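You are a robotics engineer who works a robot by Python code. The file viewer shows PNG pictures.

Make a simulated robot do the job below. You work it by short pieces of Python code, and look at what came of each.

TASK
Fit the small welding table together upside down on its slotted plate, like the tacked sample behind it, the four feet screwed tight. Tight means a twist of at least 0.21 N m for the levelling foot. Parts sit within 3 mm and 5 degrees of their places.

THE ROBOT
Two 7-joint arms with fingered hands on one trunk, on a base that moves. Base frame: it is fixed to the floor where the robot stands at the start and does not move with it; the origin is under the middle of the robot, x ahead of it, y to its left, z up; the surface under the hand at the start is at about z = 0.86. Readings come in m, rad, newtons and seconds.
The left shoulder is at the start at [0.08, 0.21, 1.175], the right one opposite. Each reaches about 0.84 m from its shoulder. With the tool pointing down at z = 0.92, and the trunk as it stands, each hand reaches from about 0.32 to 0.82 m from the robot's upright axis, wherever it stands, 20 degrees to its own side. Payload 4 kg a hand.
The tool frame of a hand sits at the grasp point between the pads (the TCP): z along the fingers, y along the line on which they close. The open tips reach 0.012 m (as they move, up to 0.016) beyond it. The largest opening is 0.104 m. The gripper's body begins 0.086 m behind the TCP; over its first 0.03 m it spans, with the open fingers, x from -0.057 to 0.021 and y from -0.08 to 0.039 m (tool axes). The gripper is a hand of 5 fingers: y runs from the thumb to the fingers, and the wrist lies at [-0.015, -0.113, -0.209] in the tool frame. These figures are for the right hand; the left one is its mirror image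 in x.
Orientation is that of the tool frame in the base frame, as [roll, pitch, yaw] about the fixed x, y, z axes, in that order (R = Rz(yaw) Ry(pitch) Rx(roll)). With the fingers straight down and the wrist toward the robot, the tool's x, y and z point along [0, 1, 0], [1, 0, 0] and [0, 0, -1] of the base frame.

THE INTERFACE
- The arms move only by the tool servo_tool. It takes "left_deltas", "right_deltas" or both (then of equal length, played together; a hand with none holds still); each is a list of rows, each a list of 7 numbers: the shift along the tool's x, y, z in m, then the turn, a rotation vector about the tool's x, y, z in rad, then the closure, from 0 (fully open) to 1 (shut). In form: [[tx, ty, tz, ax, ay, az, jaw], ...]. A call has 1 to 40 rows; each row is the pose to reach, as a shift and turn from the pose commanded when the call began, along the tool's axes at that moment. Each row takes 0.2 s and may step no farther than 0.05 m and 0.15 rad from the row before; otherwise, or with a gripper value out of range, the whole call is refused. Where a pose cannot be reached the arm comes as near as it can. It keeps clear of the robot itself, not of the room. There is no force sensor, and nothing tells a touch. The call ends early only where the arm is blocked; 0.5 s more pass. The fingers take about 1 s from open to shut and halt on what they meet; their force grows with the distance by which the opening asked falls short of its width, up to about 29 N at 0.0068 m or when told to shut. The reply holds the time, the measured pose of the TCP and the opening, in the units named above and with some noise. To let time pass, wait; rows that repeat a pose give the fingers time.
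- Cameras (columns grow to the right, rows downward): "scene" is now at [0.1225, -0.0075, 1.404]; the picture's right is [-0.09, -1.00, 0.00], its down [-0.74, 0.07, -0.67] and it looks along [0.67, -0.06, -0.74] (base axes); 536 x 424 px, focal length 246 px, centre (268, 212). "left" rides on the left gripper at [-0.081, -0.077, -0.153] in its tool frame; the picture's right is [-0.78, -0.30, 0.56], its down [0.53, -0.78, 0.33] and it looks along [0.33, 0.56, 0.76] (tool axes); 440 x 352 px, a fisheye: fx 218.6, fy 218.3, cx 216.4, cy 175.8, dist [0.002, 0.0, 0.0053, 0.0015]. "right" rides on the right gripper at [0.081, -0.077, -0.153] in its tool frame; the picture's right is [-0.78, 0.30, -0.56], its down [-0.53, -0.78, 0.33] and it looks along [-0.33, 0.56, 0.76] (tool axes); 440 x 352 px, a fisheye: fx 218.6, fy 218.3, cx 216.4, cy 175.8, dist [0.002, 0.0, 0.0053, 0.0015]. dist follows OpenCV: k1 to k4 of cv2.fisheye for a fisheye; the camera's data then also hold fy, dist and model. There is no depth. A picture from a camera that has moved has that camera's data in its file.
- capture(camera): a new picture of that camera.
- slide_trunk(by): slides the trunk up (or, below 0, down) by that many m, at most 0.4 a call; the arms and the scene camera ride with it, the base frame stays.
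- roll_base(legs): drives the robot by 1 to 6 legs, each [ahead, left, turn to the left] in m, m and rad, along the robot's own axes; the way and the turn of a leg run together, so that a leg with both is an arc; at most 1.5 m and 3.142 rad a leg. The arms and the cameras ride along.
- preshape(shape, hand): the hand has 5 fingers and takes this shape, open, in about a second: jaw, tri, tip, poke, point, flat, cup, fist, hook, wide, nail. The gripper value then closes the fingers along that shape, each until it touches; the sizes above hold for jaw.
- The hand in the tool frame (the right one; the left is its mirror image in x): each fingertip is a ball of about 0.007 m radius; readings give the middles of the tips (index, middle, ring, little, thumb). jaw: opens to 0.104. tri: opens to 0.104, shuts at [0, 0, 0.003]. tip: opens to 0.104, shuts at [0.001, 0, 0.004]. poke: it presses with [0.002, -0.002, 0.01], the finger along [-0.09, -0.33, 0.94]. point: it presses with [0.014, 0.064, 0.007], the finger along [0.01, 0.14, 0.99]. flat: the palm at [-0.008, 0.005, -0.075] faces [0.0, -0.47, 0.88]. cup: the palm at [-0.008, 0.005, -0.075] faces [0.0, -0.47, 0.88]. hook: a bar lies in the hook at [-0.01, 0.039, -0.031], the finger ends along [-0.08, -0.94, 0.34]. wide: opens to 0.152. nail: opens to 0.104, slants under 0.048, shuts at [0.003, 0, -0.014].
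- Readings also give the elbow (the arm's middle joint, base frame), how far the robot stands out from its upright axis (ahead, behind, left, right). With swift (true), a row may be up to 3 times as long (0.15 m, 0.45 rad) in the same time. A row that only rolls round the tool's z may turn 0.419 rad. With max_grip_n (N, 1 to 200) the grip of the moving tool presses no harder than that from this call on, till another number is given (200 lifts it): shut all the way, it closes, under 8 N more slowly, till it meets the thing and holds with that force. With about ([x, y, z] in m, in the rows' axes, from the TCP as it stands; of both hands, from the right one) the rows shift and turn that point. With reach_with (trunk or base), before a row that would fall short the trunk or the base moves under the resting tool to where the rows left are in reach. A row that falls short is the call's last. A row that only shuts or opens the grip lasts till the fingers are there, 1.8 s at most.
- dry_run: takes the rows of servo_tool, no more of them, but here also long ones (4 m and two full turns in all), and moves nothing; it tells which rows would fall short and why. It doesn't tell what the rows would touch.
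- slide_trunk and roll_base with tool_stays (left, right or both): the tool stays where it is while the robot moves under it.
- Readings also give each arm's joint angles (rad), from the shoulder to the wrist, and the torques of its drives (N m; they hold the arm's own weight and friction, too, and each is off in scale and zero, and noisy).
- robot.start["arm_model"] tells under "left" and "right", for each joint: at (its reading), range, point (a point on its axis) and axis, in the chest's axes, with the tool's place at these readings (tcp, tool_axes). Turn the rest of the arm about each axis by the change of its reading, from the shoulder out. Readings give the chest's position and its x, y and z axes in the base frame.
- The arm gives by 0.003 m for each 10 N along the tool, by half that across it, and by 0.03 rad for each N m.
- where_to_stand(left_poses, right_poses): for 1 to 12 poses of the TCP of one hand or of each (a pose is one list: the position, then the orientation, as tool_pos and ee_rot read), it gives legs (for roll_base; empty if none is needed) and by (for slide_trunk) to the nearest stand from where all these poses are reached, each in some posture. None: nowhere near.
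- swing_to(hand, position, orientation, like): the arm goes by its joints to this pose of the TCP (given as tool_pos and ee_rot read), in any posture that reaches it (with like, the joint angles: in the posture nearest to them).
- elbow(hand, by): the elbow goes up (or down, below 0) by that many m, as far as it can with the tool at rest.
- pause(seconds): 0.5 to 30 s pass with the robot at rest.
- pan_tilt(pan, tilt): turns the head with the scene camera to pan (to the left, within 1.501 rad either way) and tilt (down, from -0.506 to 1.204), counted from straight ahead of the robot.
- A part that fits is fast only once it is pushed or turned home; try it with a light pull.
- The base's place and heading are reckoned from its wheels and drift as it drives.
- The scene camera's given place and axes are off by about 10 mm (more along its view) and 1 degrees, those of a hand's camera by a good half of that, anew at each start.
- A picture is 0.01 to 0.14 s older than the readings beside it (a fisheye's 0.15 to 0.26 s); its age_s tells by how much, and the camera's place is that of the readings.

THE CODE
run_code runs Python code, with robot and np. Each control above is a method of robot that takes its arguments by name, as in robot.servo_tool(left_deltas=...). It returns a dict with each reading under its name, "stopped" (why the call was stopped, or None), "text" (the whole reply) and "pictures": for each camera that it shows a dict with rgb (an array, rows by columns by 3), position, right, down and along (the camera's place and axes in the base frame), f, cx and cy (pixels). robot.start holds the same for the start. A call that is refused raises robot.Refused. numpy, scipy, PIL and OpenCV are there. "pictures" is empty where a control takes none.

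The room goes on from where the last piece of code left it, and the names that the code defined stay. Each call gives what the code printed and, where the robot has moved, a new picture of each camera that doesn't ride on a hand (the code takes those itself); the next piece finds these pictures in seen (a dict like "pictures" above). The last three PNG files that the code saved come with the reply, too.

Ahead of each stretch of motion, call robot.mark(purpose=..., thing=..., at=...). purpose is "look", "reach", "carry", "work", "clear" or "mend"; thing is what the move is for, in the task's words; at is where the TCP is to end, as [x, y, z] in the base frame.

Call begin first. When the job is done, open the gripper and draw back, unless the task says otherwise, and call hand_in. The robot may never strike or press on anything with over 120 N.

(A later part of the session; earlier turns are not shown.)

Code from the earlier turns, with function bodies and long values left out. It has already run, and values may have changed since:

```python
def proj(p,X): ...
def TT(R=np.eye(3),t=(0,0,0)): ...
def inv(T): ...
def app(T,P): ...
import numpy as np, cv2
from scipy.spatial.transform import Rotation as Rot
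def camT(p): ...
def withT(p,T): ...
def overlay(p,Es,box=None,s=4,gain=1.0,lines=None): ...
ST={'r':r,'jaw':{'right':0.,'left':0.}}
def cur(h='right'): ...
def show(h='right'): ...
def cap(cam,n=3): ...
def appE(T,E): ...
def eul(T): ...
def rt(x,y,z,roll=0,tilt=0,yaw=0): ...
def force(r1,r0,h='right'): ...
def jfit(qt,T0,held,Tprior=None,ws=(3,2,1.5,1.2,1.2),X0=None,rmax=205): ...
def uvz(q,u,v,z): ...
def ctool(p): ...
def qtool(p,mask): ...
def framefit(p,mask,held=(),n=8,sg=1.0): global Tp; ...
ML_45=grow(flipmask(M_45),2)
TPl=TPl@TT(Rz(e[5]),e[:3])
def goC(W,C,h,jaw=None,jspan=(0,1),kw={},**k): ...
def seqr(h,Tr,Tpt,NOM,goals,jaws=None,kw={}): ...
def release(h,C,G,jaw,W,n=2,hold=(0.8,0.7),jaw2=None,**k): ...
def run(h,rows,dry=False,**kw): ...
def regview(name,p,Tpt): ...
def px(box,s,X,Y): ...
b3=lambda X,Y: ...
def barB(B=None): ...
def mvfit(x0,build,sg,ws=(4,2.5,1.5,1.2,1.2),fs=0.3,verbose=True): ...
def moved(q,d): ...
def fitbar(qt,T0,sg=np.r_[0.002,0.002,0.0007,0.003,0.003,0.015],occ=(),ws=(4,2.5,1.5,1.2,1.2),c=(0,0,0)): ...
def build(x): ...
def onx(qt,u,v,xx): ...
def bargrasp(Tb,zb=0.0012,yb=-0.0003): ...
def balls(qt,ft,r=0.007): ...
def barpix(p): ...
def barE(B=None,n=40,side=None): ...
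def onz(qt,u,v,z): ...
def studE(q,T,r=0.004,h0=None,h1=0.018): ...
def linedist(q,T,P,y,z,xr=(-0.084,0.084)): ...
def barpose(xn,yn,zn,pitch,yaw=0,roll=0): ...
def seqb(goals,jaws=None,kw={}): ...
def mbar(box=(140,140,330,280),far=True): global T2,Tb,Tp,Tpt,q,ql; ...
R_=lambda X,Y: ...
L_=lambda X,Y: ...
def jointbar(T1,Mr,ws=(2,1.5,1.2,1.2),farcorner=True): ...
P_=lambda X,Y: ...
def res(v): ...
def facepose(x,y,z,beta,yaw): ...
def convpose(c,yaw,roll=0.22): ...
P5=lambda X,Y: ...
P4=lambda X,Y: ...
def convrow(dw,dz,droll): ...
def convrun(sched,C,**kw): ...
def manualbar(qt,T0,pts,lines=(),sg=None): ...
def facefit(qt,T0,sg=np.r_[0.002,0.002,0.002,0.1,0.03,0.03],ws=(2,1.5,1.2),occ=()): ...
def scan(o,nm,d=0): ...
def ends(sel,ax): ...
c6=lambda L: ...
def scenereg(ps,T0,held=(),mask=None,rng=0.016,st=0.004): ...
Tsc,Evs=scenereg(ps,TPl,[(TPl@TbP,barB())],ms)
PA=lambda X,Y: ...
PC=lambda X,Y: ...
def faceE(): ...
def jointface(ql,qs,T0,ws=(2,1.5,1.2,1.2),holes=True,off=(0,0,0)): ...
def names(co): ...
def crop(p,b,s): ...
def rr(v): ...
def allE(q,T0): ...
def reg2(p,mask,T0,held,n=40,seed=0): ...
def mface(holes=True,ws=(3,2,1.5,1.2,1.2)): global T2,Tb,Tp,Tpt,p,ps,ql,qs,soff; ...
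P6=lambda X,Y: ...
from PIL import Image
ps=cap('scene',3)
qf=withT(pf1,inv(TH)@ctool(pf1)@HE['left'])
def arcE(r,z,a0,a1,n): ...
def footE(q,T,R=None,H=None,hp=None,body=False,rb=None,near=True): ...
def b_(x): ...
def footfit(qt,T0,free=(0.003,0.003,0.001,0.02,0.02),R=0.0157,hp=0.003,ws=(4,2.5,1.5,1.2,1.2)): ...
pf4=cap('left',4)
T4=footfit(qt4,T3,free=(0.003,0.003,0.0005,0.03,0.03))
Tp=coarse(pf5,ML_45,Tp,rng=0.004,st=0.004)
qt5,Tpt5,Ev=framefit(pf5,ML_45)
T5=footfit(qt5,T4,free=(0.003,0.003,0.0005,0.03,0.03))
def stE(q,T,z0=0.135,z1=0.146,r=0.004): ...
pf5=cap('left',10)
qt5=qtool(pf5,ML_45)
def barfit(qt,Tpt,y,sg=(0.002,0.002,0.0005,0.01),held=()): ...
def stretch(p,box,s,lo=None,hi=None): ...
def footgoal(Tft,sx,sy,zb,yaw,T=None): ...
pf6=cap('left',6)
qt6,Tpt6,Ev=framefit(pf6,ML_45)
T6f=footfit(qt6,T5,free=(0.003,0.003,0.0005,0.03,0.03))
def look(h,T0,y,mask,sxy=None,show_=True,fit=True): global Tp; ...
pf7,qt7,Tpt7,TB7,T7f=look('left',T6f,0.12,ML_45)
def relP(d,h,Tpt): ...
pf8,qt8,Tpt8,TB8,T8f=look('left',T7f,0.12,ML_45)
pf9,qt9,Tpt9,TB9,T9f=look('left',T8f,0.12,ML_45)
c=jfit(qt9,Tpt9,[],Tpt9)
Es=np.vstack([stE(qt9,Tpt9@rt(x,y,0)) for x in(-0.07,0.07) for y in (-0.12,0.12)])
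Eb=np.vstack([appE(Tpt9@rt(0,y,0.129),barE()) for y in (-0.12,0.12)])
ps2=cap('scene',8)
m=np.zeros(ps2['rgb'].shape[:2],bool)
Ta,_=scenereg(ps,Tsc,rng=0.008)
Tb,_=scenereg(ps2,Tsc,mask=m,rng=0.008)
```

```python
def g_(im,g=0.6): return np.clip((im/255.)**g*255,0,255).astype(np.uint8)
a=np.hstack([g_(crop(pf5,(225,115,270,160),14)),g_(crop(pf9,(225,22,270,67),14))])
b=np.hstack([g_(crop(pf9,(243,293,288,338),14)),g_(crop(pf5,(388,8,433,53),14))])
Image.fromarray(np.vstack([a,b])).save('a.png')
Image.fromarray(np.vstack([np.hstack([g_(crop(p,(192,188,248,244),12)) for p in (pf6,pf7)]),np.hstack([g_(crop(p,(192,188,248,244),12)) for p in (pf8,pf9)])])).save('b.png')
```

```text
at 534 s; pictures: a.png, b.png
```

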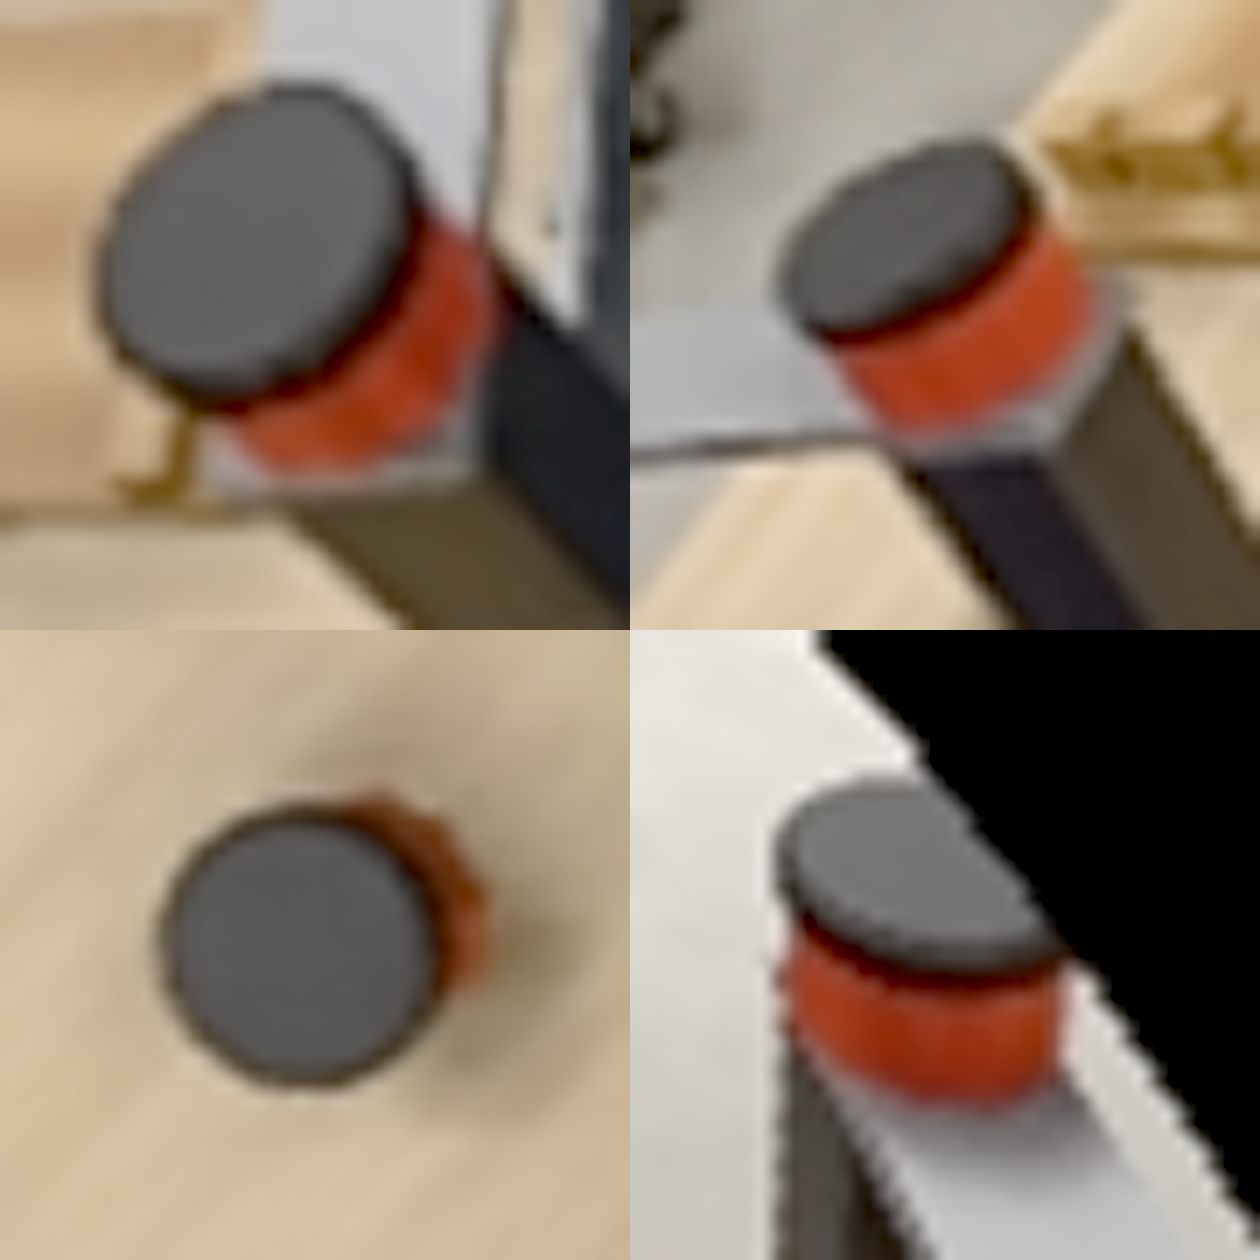

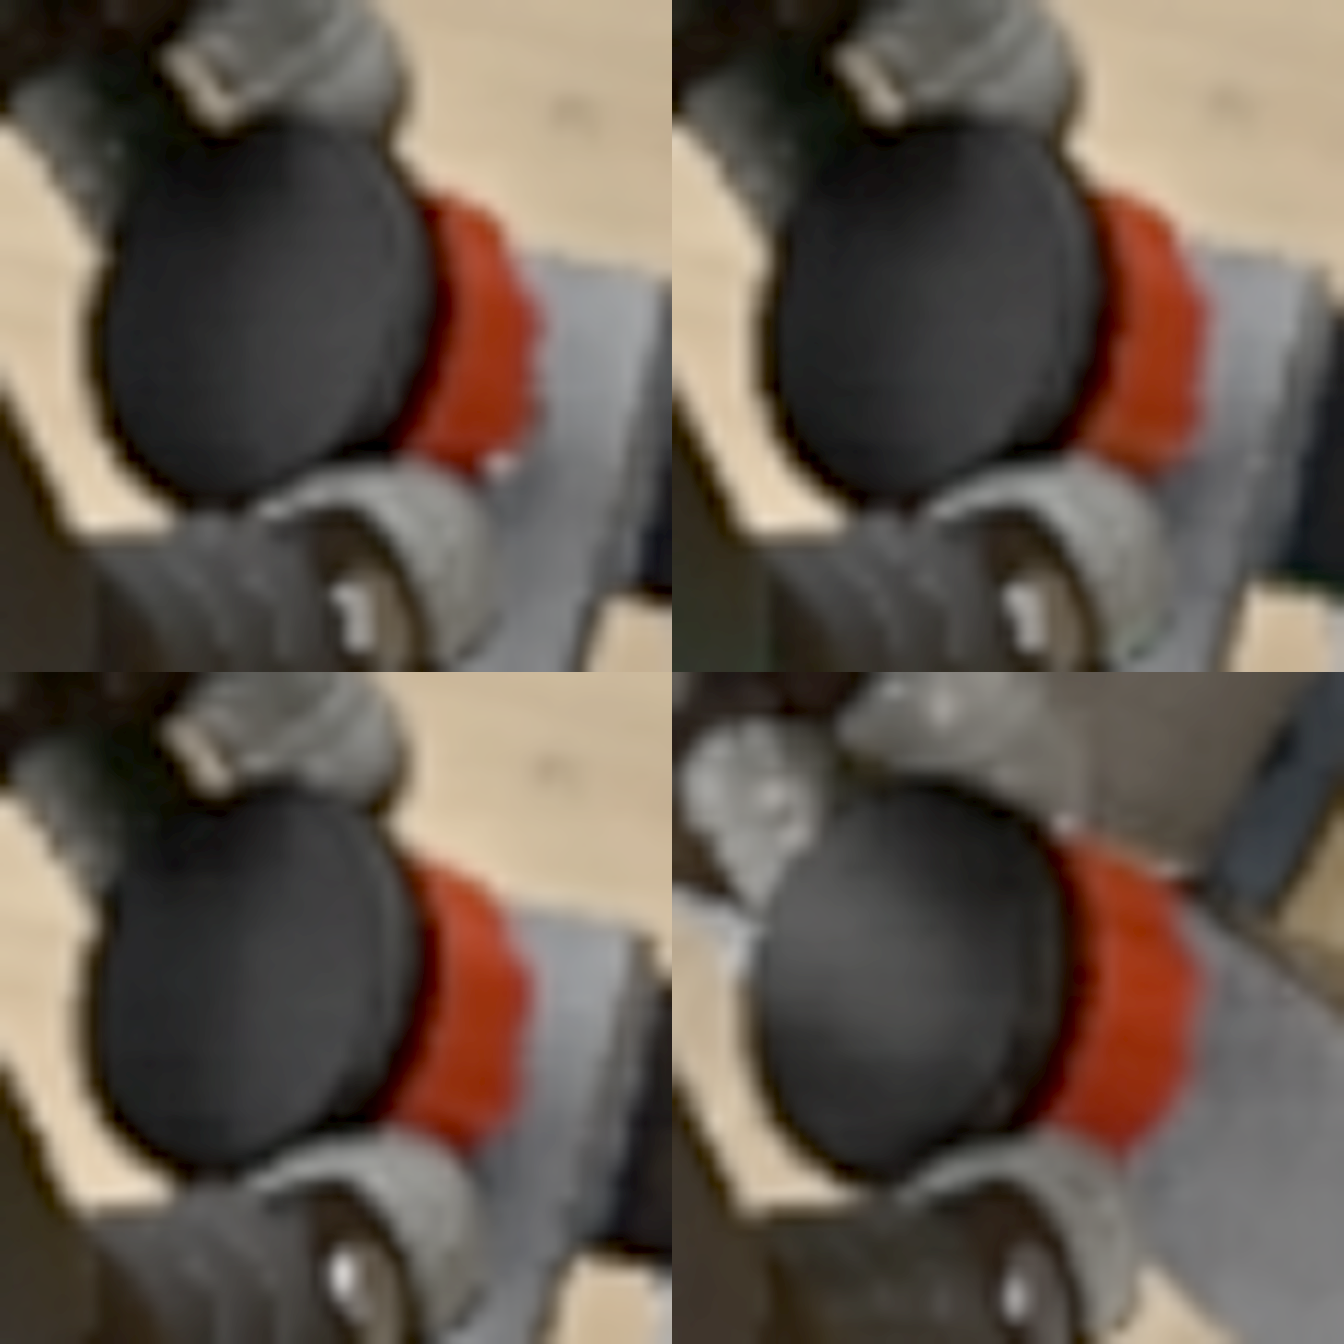

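```python
def footE2(q,T,F):
    c=app(inv(T),q['position']);a=np.arctan2(c[1],c[0])
    return appE(T,np.vstack([arcE(F['R'],F['H'],a+np.pi/2+0.1,a+1.5*np.pi-0.1,26),arcE(F['Rn'],F['H']-F['hp'],a-1.1,a+1.1,18),arcE(F['rb'],0,a-1.15,a+1.15,20)]))
def inP(qt,Tpt): 
    q=withT(qt,inv(Tpt)@camT(qt));q['mask']=None;return q
q5=inP(qt5,Tpt5);q9=inP(qt9,Tpt9);q6=inP(qt6,Tpt6);q8=inP(qt8,Tpt8);q7=inP(qt7,Tpt7)
qf['mask']=None
g1=uvz(q5,225+262/14,115+235/14,0.153);g2=uvz(q9,225+(905-630)/14,22+235/14,0.153);g3=uvz(q9,243+300/14,293+(945-630)/14,0.016)
print(g1,g2,g3)
def b_(x):
    F=dict(R=x[0],Rn=x[1],H=x[2],hp=0.004,rb=x[3])
    return [(q5,footE2(q5,rt(x[4],x[5],0.133),F)),(q6,footE2(q6,rt(x[6],x[7],0.133),F)),(q9,footE2(q9,rt(x[8],x[9],0.133),F)),(q9,footE2(q9,rt(x[10],x[11],-0.004),F)),(qf,footE2(qf,rt(x[12],x[13],-0.0067),F))]
x,s=mvfit([0.0155,0.015,0.02,0.013,*g1[:2],*g1[:2],*g2[:2],*g3[:2],0.392,0.320],b_,[0.001,0.001,0.002,0.001]+[0.003]*10,ws=(3,2,1.5,1.2,1.2))
print((x*1000).round(1),(s*1000).round(1))
F2=dict(R=x[0],Rn=x[1],H=x[2],hp=0.004,rb=x[3])
def ov(q,E,s=12,h=24,gain=1.5):
    c=proj(q,E[:,:3]).mean(0).round().astype(int);return overlay(q,[E],(c[0]-h,c[1]-h,c[0]+h,c[1]+h),s,gain)
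Image.fromarray(np.hstack([ov(q,E,7) for q,E in b_(x)])).save('a.png')
```

```text
[0.1754 0.1383 0.153 ] [ 0.2026 -0.0937  0.153 ] [0.0018 0.2181 0.016 ]
314 pts 0.21 px
[ 15.   15.5  23.9  12.3 174.1 138.3 173.2 137.9 200.8 -91.7   2.2 217.6 391.2 318.8] [0.1 0.1 0.3 0.2 0.2 0.2 0.2 0.3 0.4 0.3 0.1 0.2 0.2 0.2]
at 534 s; pictures: a.png
```

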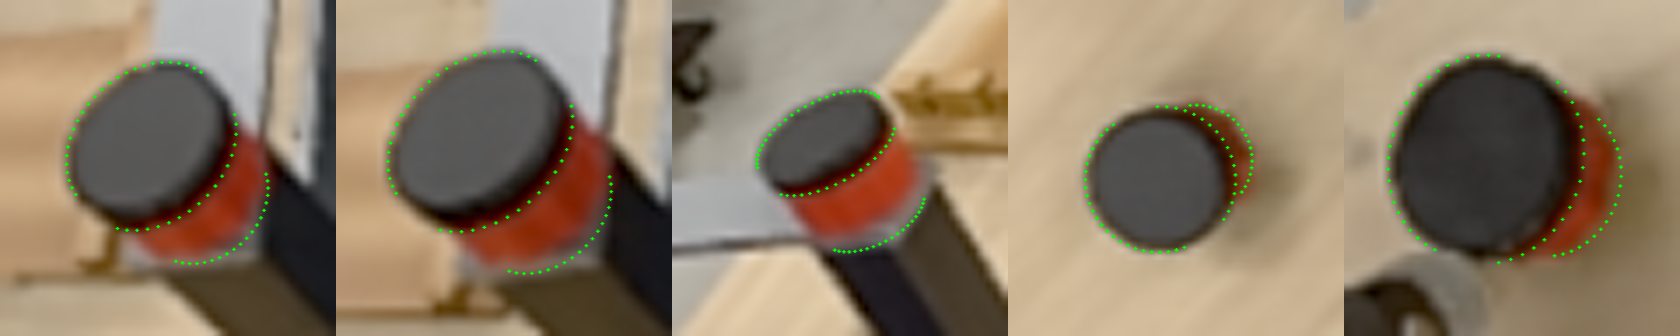

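```python
def redq(q):
    q2=dict(q);im=q['rgb'].astype(np.float32);r=np.clip(im[...,0]-1.15*im[...,1],0,255)*2
    q2['rgb']=np.repeat(r[...,None],3,2);return q2
def footB(q,T,F,qr=None):
    E=footE2(q,T,F);return [(q,E[:26]),(qr if qr is not None else redq(q),E[26:])]
QR={id(q):redq(q) for q in (q5,q6,q9,qf,q7,q8)}
def b_(x):
    F=dict(R=x[0],Rn=x[1],H=x[2],hp=0.004,rb=x[3]);o=[]
    for q,T in [(q5,rt(x[4],x[5],0.133)),(q6,rt(x[6],x[7],0.133)),(q9,rt(x[8],x[9],0.133)),(q9,rt(x[10],x[11],-0.004)),(qf,rt(x[12],x[13],-0.0067))]: o+=footB(q,T,F,QR[id(q)])
    return o
x,s=mvfit([0.0155,0.015,0.02,0.013,*g1[:2],*g1[:2],*g2[:2],*g3[:2],0.392,0.320],b_,[0.001,0.001,0.002,0.001]+[0.003]*10,ws=(3,2,1.5,1.2,1.2))
print((x*1000).round(1),(s*1000).round(1))
F2=dict(R=x[0],Rn=x[1],H=x[2],hp=0.004,rb=x[3])
B=b_(x)
Image.fromarray(np.hstack([ov(B[i][0],np.vstack([B[i][1],B[i+1][1]]),7) for i in range(0,10,2)])).save('a.png')
def RT5(x): return TT(Rot.from_rotvec([x[3],x[4],0]).as_matrix(),x[:3])
def footfit2(q,T0,sg=(0.003,0.003,0.002,0.1,0.1),ws=(3,2,1.5,1.2,1.2),keep=None):
    qr=redq(q)
    def b(x):
        o=footB(q,T0@rt(0,0,0.01)@RT5(x)@rt(0,0,-0.01),F2,qr)
        return o if keep is None else [(o[0][0],o[0][1][keep[:26]]),(o[1][0],o[1][1][keep[26:]])]
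    x,s=mvfit(np.zeros(5),b,sg,ws=ws,verbose=False);return T0@rt(0,0,0.01)@RT5(x)@rt(0,0,-0.01),s
ims=[]
for p,Tpt,T0 in [(pf4,Tpt5,T4),(pf5,Tpt5,T5),(pf6,Tpt6,T6f),(pf7,Tpt7,T7f),(pf8,Tpt8,T8f),(pf9,Tpt9,T9f)]:
    q=qtool(p,None);T,s=footfit2(q,T0,sg=(0.003,0.003,0.001,0.1,0.1));TP_=inv(Tpt)@T
    print((T[:3,3]*1000).round(1),T[:3,2].round(3),(s*1000).round(1),' P',(TP_[:3,3]*1000).round(1),TP_[:3,2].round(3));ims.append(ov(q,footE2(q,T,F2),9,28))
Image.fromarray(np.vstack([np.hstack(ims[:3]),np.hstack(ims[3:])])).save('b.png')
```

```text
318 pts 0.22 px
[ 15.6  14.7  18.9  13.8 176.8 141.4 176.5 141.4 208.5 -97.6   2.7 219.4 393.  320.6] [0.1 0.2 0.2 0.2 0.2 0.2 0.2 0.2 0.3 0.3 0.1 0.2 0.2 0.2]
[ 2.1 -0.2 15.9] [-0.017 -0.016 -1.   ] [ 0.3  0.3  0.5 13.9 20.1]  P [ 71.1 119.6 177.1] [ 0.007 -0.029  1.   ]
[ 2.4 -0.4 16.3] [-0.023  0.006 -1.   ] [ 0.3  0.3  0.5 14.8 21.8]  P [ 70.7 119.7 176.7] [ 0.027 -0.02   0.999]
[ 2.1 -0.5 15.9] [-0.017  0.002 -1.   ] [ 0.3  0.3  0.5 14.4 23.1]  P [ 72.  123.6 148.4] [ 0.011 -0.016  1.   ]
[ 1.9 -0.3 15.7] [-0.004 -0.003 -1.   ] [ 0.3  0.3  0.5 13.5 21.2]  P [ 72.2 122.  146.5] [ 0.   -0.01  1.  ]
[ 2.2 -0.1 15.8] [ 0.018  0.019 -1.   ] [ 0.3  0.3  0.5 12.8 19.3]  P [ 71.1 122.2 145.7] [-0.002  0.022  1.   ]
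[ 1.9  0.4 15.5] [ 0.074  0.026 -0.997] [ 0.3  0.3  0.5 13.2 16.7]  P [ 73.2 122.  142.9] [0.049 0.067 0.997]
at 534 s; pictures: a.png, b.png
```

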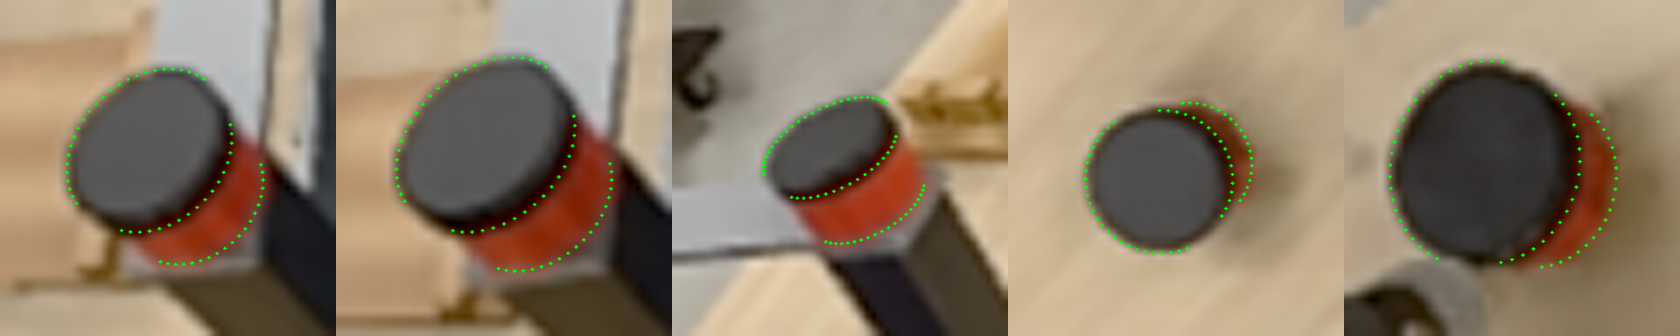

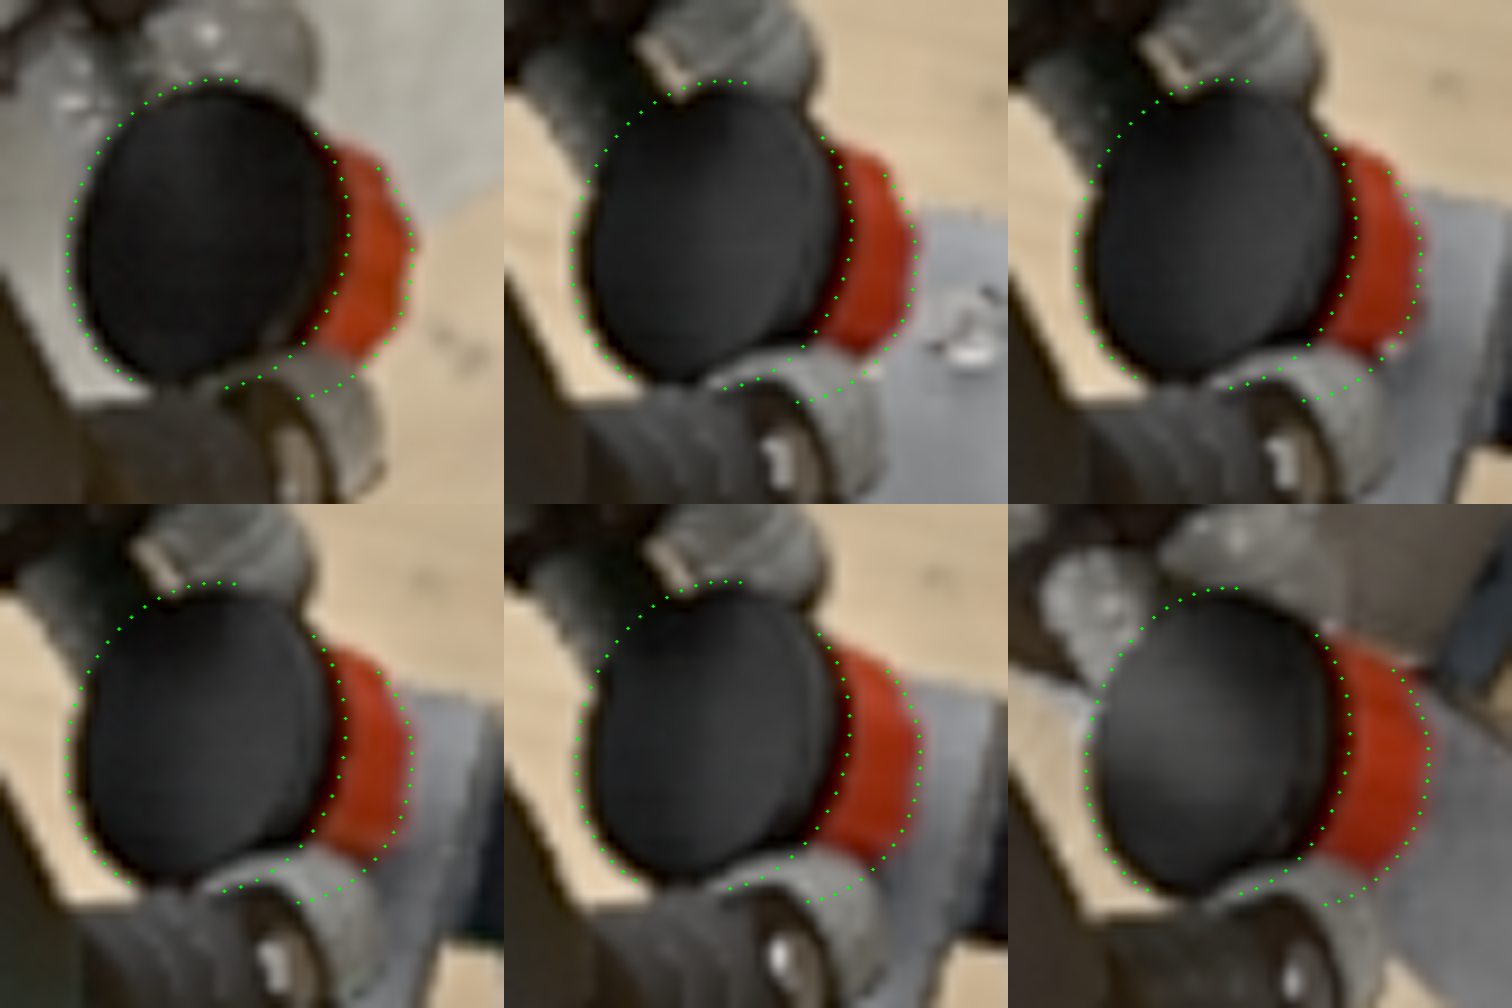

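```python
def look(h,T0,y,mask,fit=True,sg=(0.003,0.003,0.001,0.1,0.1),n=6):
    global Tp
    p=cap(h,n);qt,Tpt,Ev=framefit(p,mask)
    TB=barfit(qt,Tpt,y);qt['mask']=None
    Tf=footfit2(qt,T0,sg)[0] if fit else T0
    A=inv(Tpt)
    print('foot in tool',(Tf[:3,3]*1000).round(1),Tf[:3,2].round(3),'in P',(app(A,Tf[:3,3])*1000).round(1),'axis',(A[:3,:3]@Tf[:3,2]).round(3),'tool in P',(A[:3,3]*1000).round(1),(-A[:3,2]).round(3))
    Es=[appE(Tpt@TB,barE()),footE2(qt,Tf,F2)]
    box=(190,185,270,255) if h=='left' else (163,185,243,255)
    Image.fromarray(np.hstack([overlay(qt,Es,box,10,1.3),overlay(qt,[],box,10,1.3)])).save('b.png')
    return p,qt,Tpt,TB,Tf
r9=dict(ST['r'])
rows=[list(relP(d,'left',Tpt9))+[0,0,0,1.0] for d in [(-0.0003,-0.0002,0.0012),(-0.001,-0.0008,0.002),(-0.0015,-0.0012,0.002)]]
run('left',rows);show('left')
pf10,qt10,Tpt10,TB10,T10f=look('left',T9f,0.12,ML_45)
print(force(ST['r'],r9,'left'),np.array(ST['r']['left_fingertips'])[[0,1,4]]*1000)
```

```text
left P: [ 67.3 116.7 154.9] rpy [ -0.17  -1.01 -28.54] open 22.3 q [ 1.08  0.69 -1.84  1.79  0.18 -1.09  0.84] tau [-0.1  5.7  2.1  3.5 -0.1 -0.1  0.1] elbow [-0.12  0.47  0.35] t 535.1
frame 1508 pts 0.19 px [-2.5 -2.6 -7.  -0.6 -6.2 -3.1]
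79 pts 0.38 px
bar [0.3 0.8 1.1 0.3] [0.2 0.1 0.4 1.3] holes [[70.3, 120.8, 134.1], [-69.7, 120.8, 134.1]]
foot in tool [ 2.1  0.3 15.8] [ 0.053  0.018 -0.998] in P [ 71.5 121.5 143.5] axis [0.03  0.051 0.998] tool in P [ 70.1 120.  159.3] [-0.011  0.012  1.   ]
[ 0.5 -1.   1. ] [[ -8.   17.    3.2]
 [  8.9  16.6   3.8]
 [  0.4 -20.    2.9]]
at 535 s; pictures: scene, b.png
```

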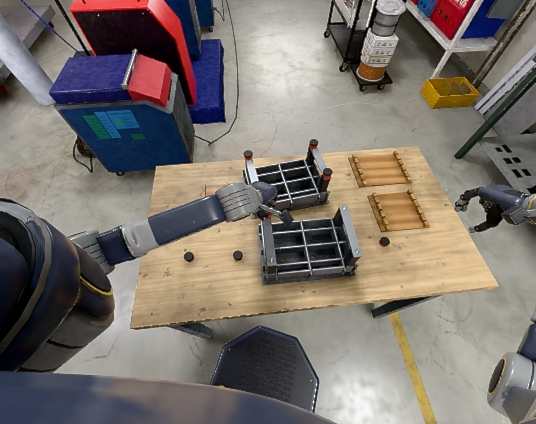

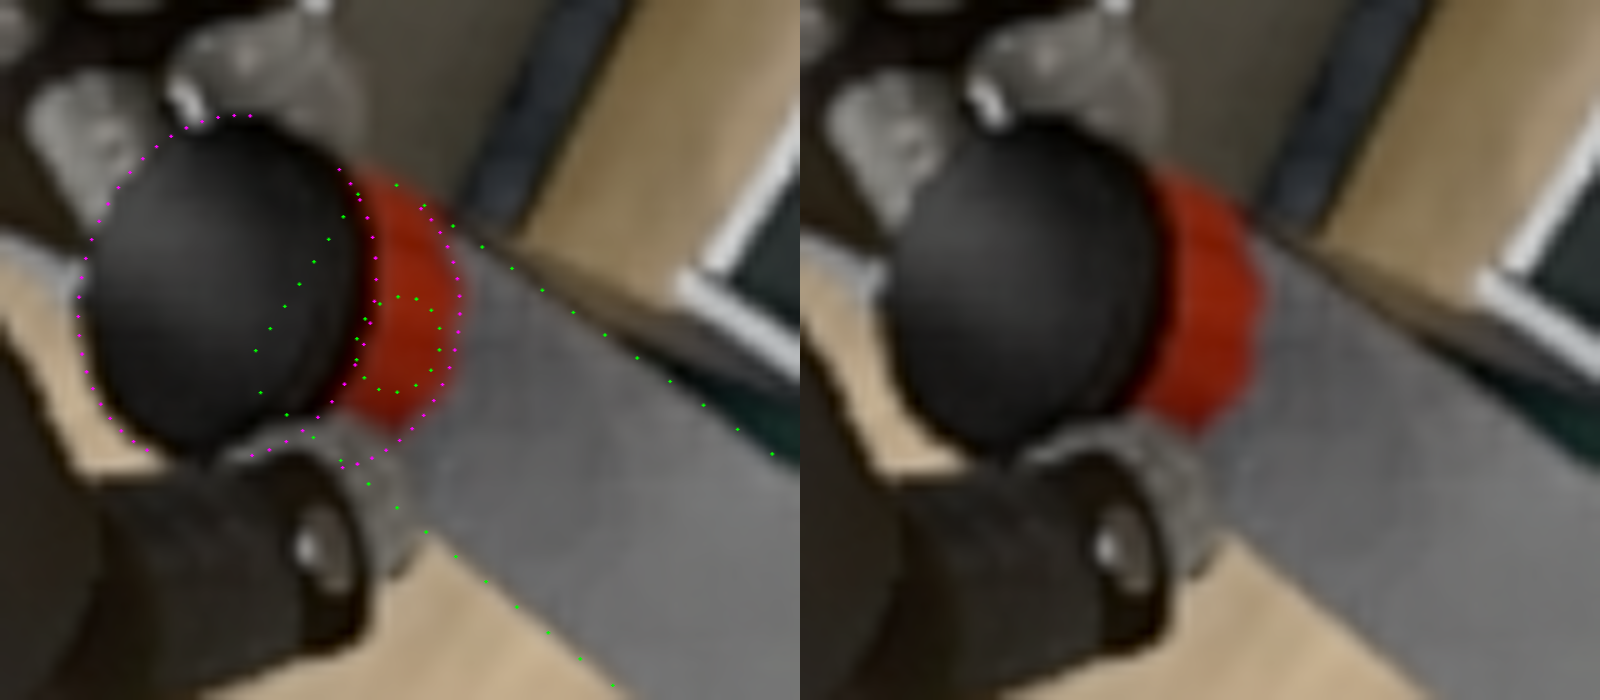

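```python
rows=[[0,0,0.002,0,0,0.03,1.0],[0,0,0.004,0,0,0.12,1.0]]+[[0,0,0.004,0,0,a,1.0] for a in (0.35,0.6,0.85,1.08,1.2)]
run('left',rows);show('left')
pf11,qt11,Tpt11,TB11,T11f=look('left',T10f,0.12,ML_45)
print(np.array(ST['r']['left_fingertips'])[[0,1,4]]*1000,eul(inv(TPl)@ctool(pf11)))
Image.fromarray(crop(pf11,(0,0,440,352),2.5)).save('a.png')
```

```text
left P: [ 67.5 116.4 149. ] rpy [  0.52  -0.72 -97.31] open 21.3 q [ 0.9   1.19 -1.96  1.44  1.78 -0.68 -0.98] tau [ 0.4 11.6  4.2  2.6  0.2  0.2  0.1] elbow [-0.02  0.48  0.47] t 537.1
frame 1608 pts 0.26 px [-1.2 -4.  -8.  -2.7  3.7 -0.9]
78 pts 0.33 px
bar [-0.6  0.1  1.   4.2] [0.2 0.2 0.4 1.6] holes [[69.4, 120.4, 134.0], [-70.6, 119.8, 134.0]]
foot in tool [ 1.  -0.4 15.1] [-0.013 -0.016 -1.   ] in P [ 69.  121.2 139.7] axis [-0.023  0.032  0.999] tool in P [ 67.8 121.2 154.8] [-0.012  0.015  1.   ]
[[ -8.   17.    3.2]
 [  8.9  16.6   3.8]
 [  0.2 -19.8   3. ]] [   67.3   117.5   146.3    16.  -3131.   3011.1]
at 537 s; pictures: scene, b.png, a.png
```

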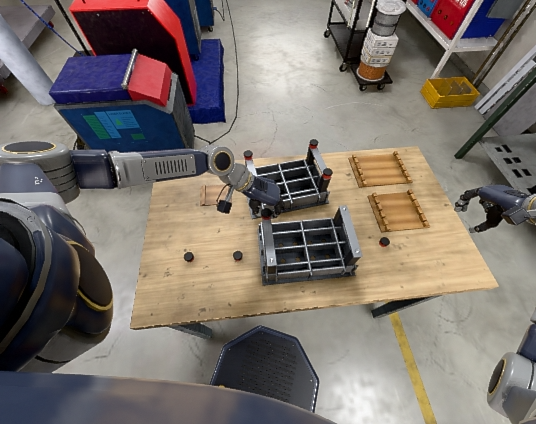

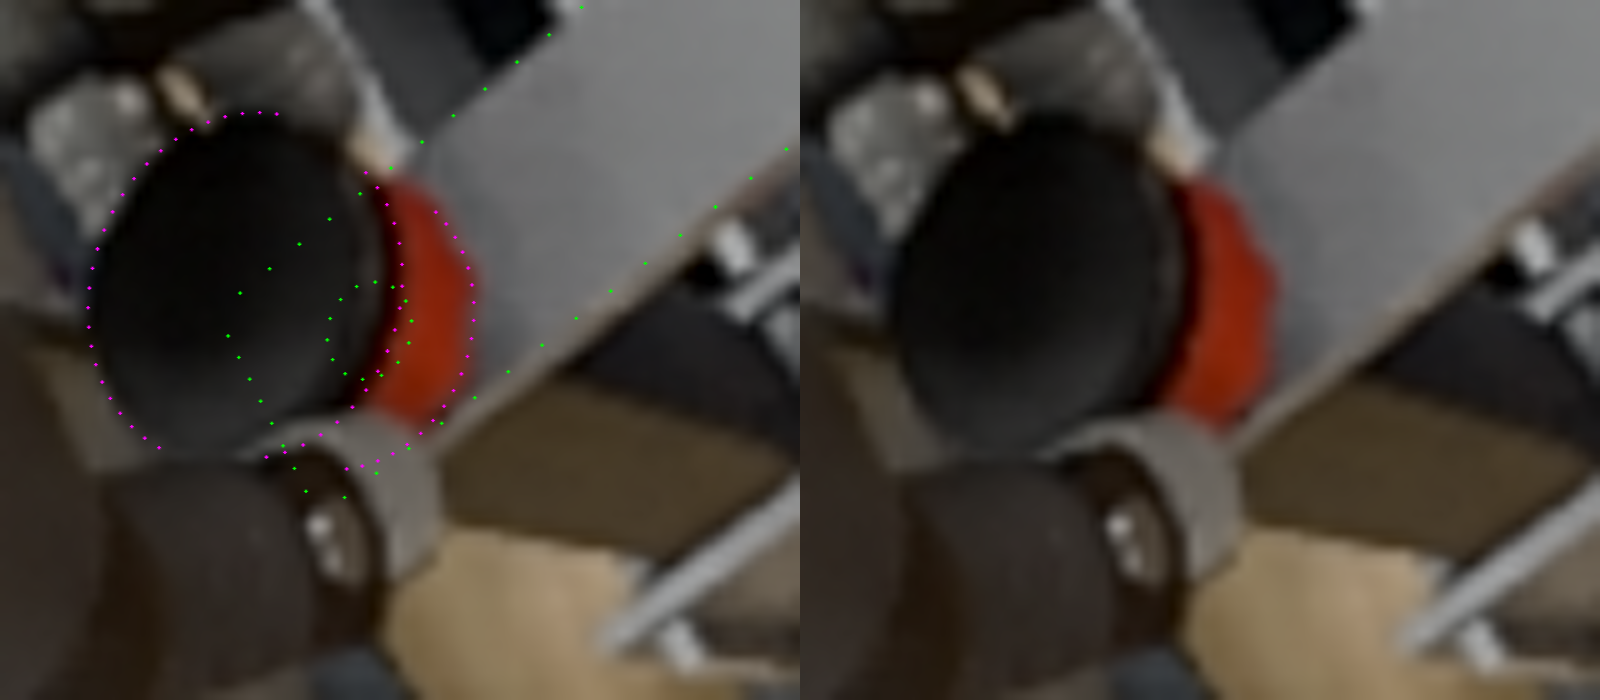

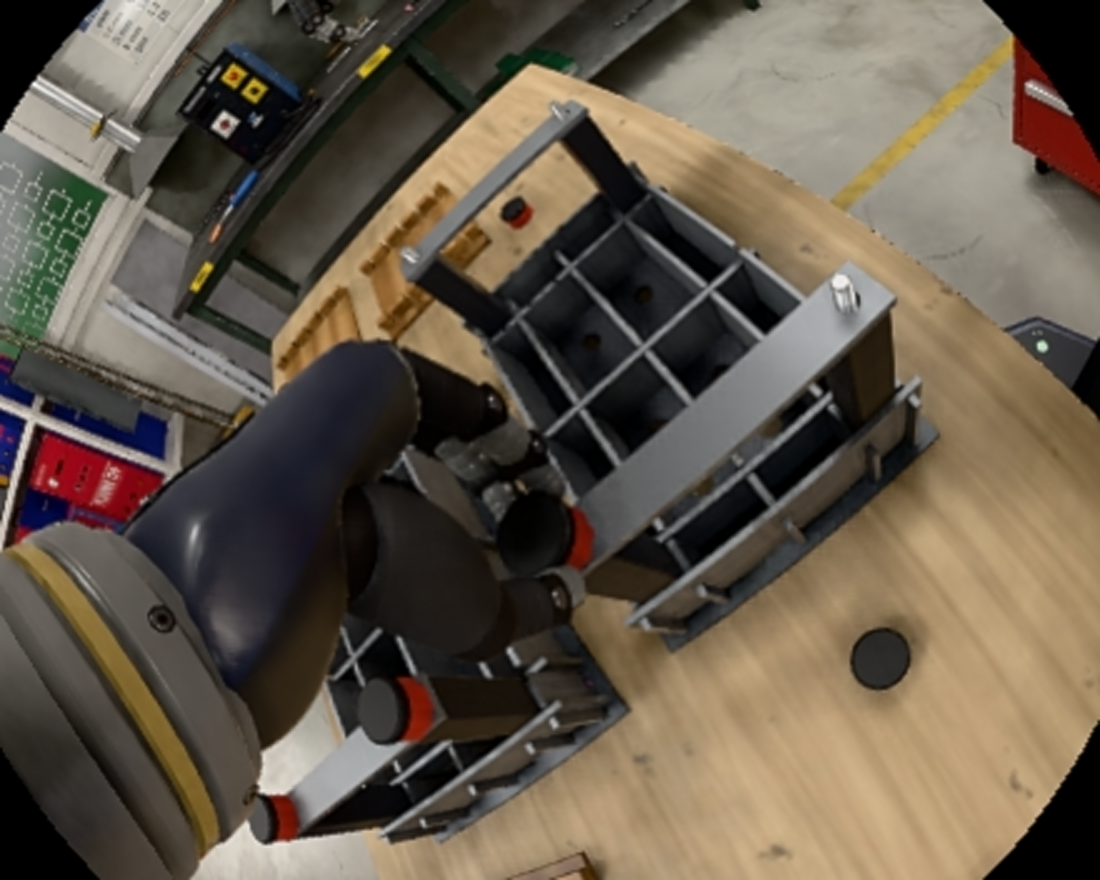

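```python
r11=dict(ST['r'])
d=relP((0.0012,-0.0005,-0.004),'left',Tpt11)
rows=[list(d*0.5)+[0,0,0.03,1.0],list(d)+[0,0,0.12,1.0]]+[list(d)+[0,0,a,1.0] for a in (0.35,0.6,0.85,1.08,1.2)]
print(robot.dry_run(left_deltas=rows)['text'][:100])
run('left',rows);show('left')
pf12,qt12,Tpt12,TB12,T12f=look('left',T11f,0.12,ML_45)
print(np.array(ST['r']['left_fingertips'])[[0,1,4]]*1000,eul(inv(TPl)@ctool(pf12)))
Image.fromarray(crop(pf12,(0,0,440,352),2.5)).save('a.png')
```

```text
every row is in reach
left fingertips at the last pose, as now bent (base frame): [[0.773, -0.294, 1
left P: [ 66.8 117.1 147.1] rpy [   0.63    0.38 -166.  ] open 22.2 q [ 0.43  1.19 -1.77  0.87  1.98 -1.48 -2.14] tau [ 0.4 12.5  2.4  1.   0.  -0.1  0.1] elbow [0.02 0.37 0.47] t 539.0
frame 738 pts 0.32 px [ -4.4  -2.5  -8.    2.2  -0.1 -23.1]
63 pts 0.36 px
bar [-0.2  0.2  0.3 13.7] [0.4 0.2 0.4 1.9] holes [[69.8, 121.2, 133.3], [-70.2, 119.3, 133.3]]
foot in tool [ 1.2 -0.5 13.8] [-0.004 -0.031 -1.   ] in P [ 70.  119.8 139.9] axis [0.024 0.026 0.999] tool in P [ 69.1 121.  153.8] [-0.005  0.014  1.   ]
[[ -8.   17.    3.2]
 [  9.3  16.1   3.6]
 [  0.2 -19.8   3. ]] [   67.5   116.5   146.1    -1.5 -3129.2  1813.6]
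at 539 s; pictures: scene, b.png, a.png
```

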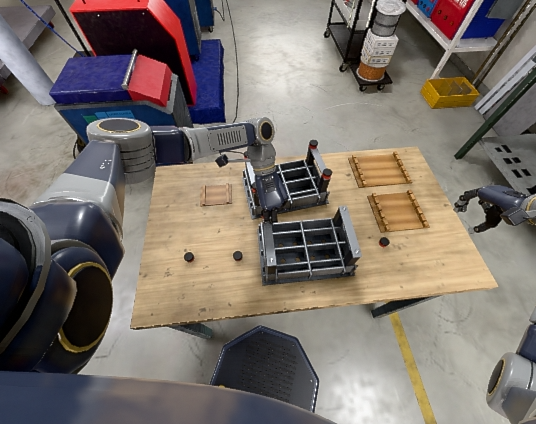

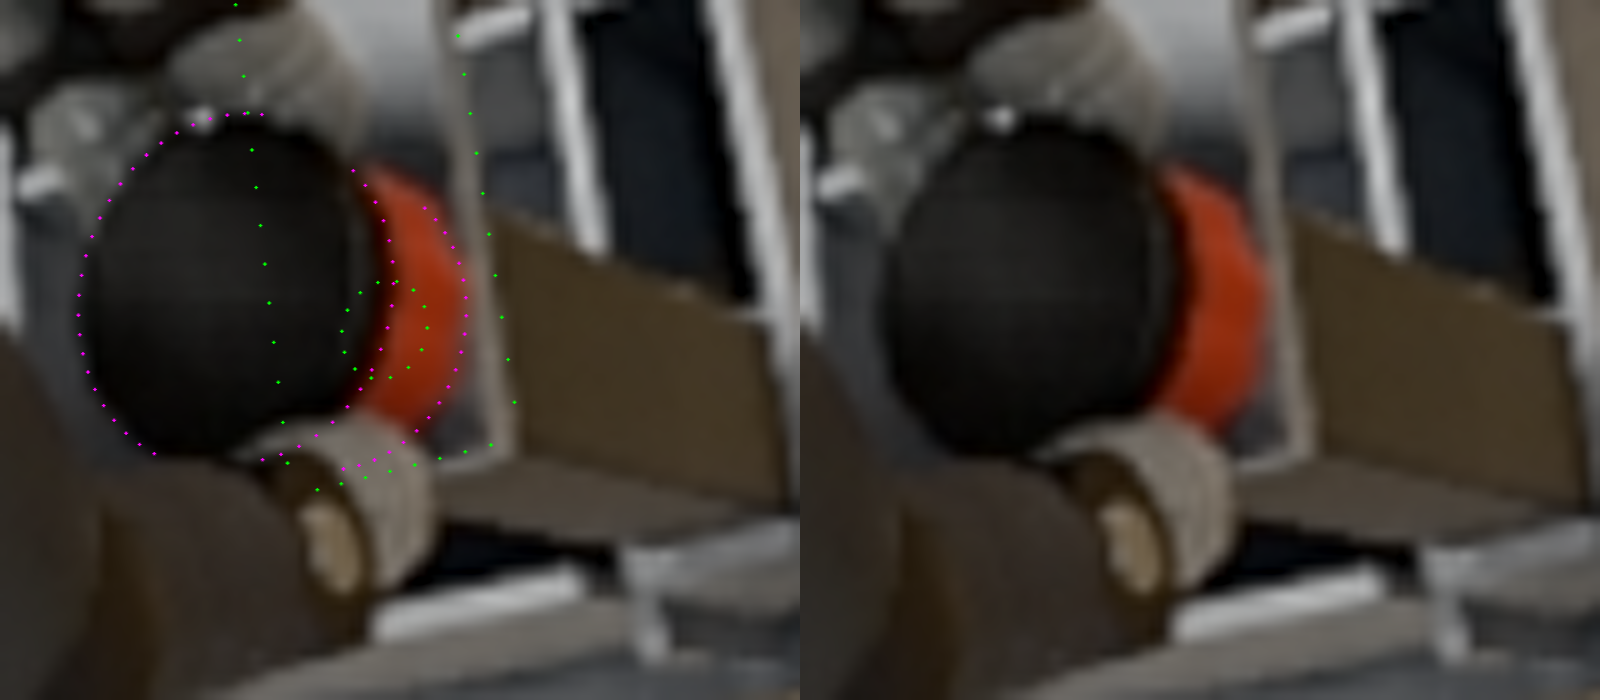

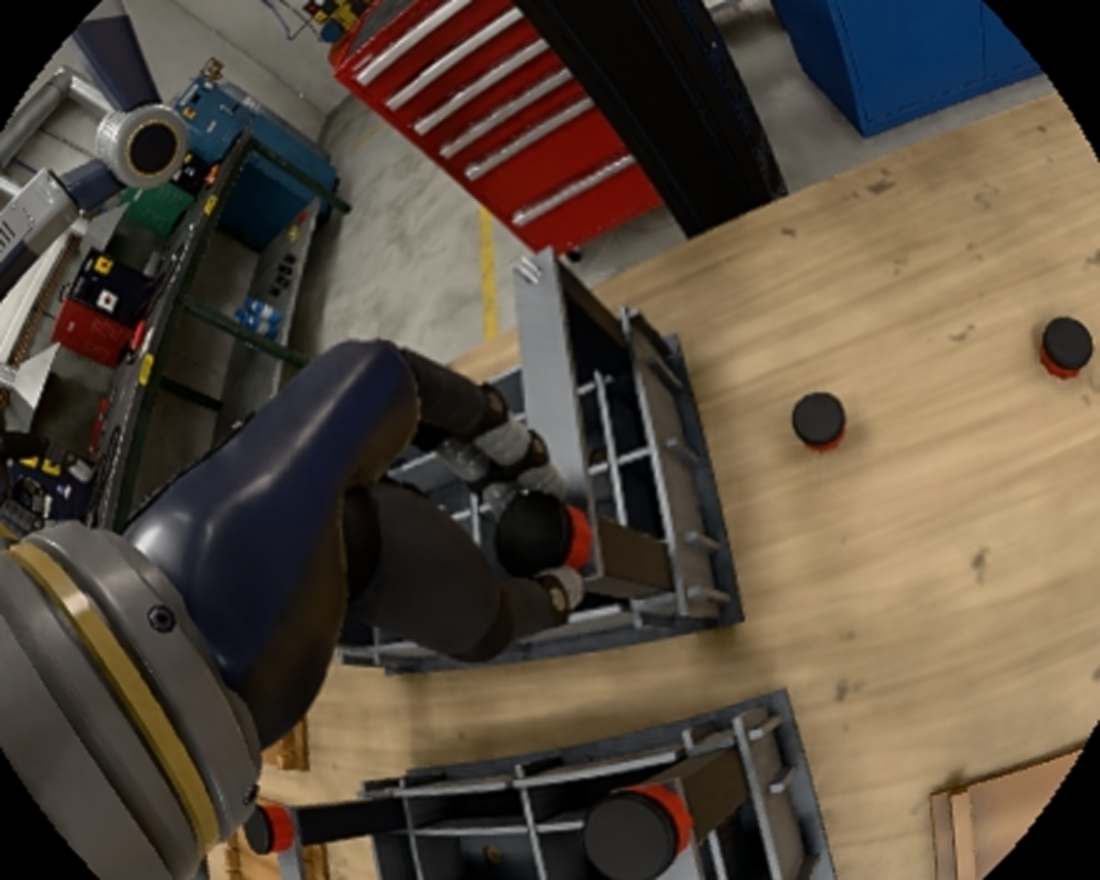

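```python
def ramp(a0,a1,vmax=0.36):
    """eased roll angles from a0 to a1"""
    D=abs(a1-a0);n=max(2,int(np.ceil(D/vmax))+1)
    while True:
        w=np.ones(n);w[0]=w[-1]=0.4
        if n>4: w[1]=w[-2]=0.8
        s=w/w.sum()*D
        if s.max()<=vmax+1e-9:break
        n+=1
    return list(a0+np.sign(a1-a0)*np.cumsum(s))
def R_(d,a,j): return [float(d[0]),float(d[1]),float(d[2]),0,0,float(a),float(j)]
print([l for l in ST['r']['text'].split('\n') if 'allow' in l]); print([(j['range']) for j in robot.start['arm_model']['left']['joints']] if 'joints' in robot.start['arm_model']['left'] else robot.start['arm_model']['left'].keys())
z0=np.zeros(3);up=np.array([0,0,-0.0026])
rows=[R_(z0,a,1) for a in (0.15,0.35,0.5)]+[R_(up,0.5,1),R_(up,0.5,0.6)]+[R_(up,a,0.6) for a in ramp(0.5,-3.65)]
print(len(rows),robot.dry_run(left_deltas=rows)['text'][:300])
```

```text
["left joints allow a turn about the tool's z of: [1.222, -1.396]"]
dict_keys(['at', 'range', 'point', 'axis', 'slides', 'tcp', 'tool_axes'])
19 every row is in reach
left fingertips at the last pose, as now bent (base frame): [[0.737, -0.289, 1.013], [0.747, -0.303, 1.013], [0.773, -0.306, 1.082], [0.781, -0.315, 1.086], [0.772, -0.276, 1.014]]
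at 539 s; pictures: scene
```

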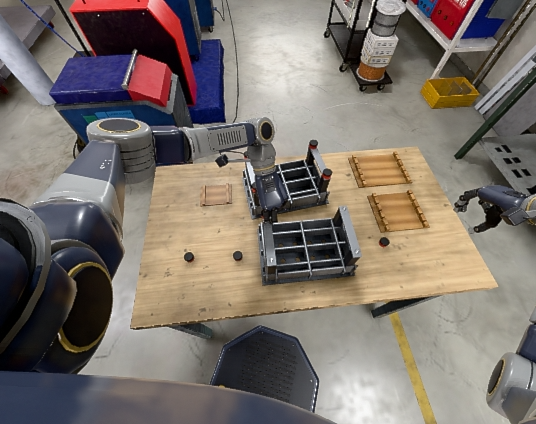

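```python
run('left',rows);show('left')
pf13,qt13,Tpt13,TB13,T13f=look('left',T12f,0.12,ML_45,sg=(0.003,0.003,0.002,0.1,0.1))
def onstud(qt,Tpt,sx,sy,z0,sxy=0.0003):
    """height of an upright foot whose axis is (about) on the stud"""
    q=inP(qt,Tpt);qr=redq(q)
    x,s=mvfit([sx,sy,z0],lambda x:footB(q,rt(*x),F2,qr),[sxy,sxy,0.005],ws=(3,2,1.5,1.2,1.2),verbose=False)
    print('on stud',(x*1000).round(2),(s*1000).round(2));return x
onstud(qt13,Tpt13,*app(TB13,np.array([0.07,0,0]))[:2],0.139)
```

```text
left P: [ 67.2 116.9 146.6] rpy [-0.74 -0.38 42.97] open 41.9 q [ 0.29  0.53 -1.18  1.45 -0.14 -1.9   1.88] tau [ 1.2  9.6  2.2  5.  -0.8 -0.5  0.1] elbow [-0.11  0.34  0.31] t 544.5
frame 1103 pts 0.22 px [ 1.2 -3.4 -8.6  0.9 -7.6 17.2]
55 pts 0.25 px
bar [ 0.7  0.9  0.8 -1.7] [0.2 0.3 0.4 2.2] holes [[70.7, 120.8, 133.8], [-69.3, 121.0, 133.8]]
foot in tool [ 1.1 -0.3 14.1] [-0.024 -0.001 -1.   ] in P [ 69.7 119.3 139.4] axis [ 0.006 -0.015  1.   ] tool in P [ 70.5 118.7 153.4] [-0.009  0.004  1.   ]
on stud [ 69.88 120.29 137.75] [0.1  0.24 0.37]
at 544 s; pictures: scene, b.png
```

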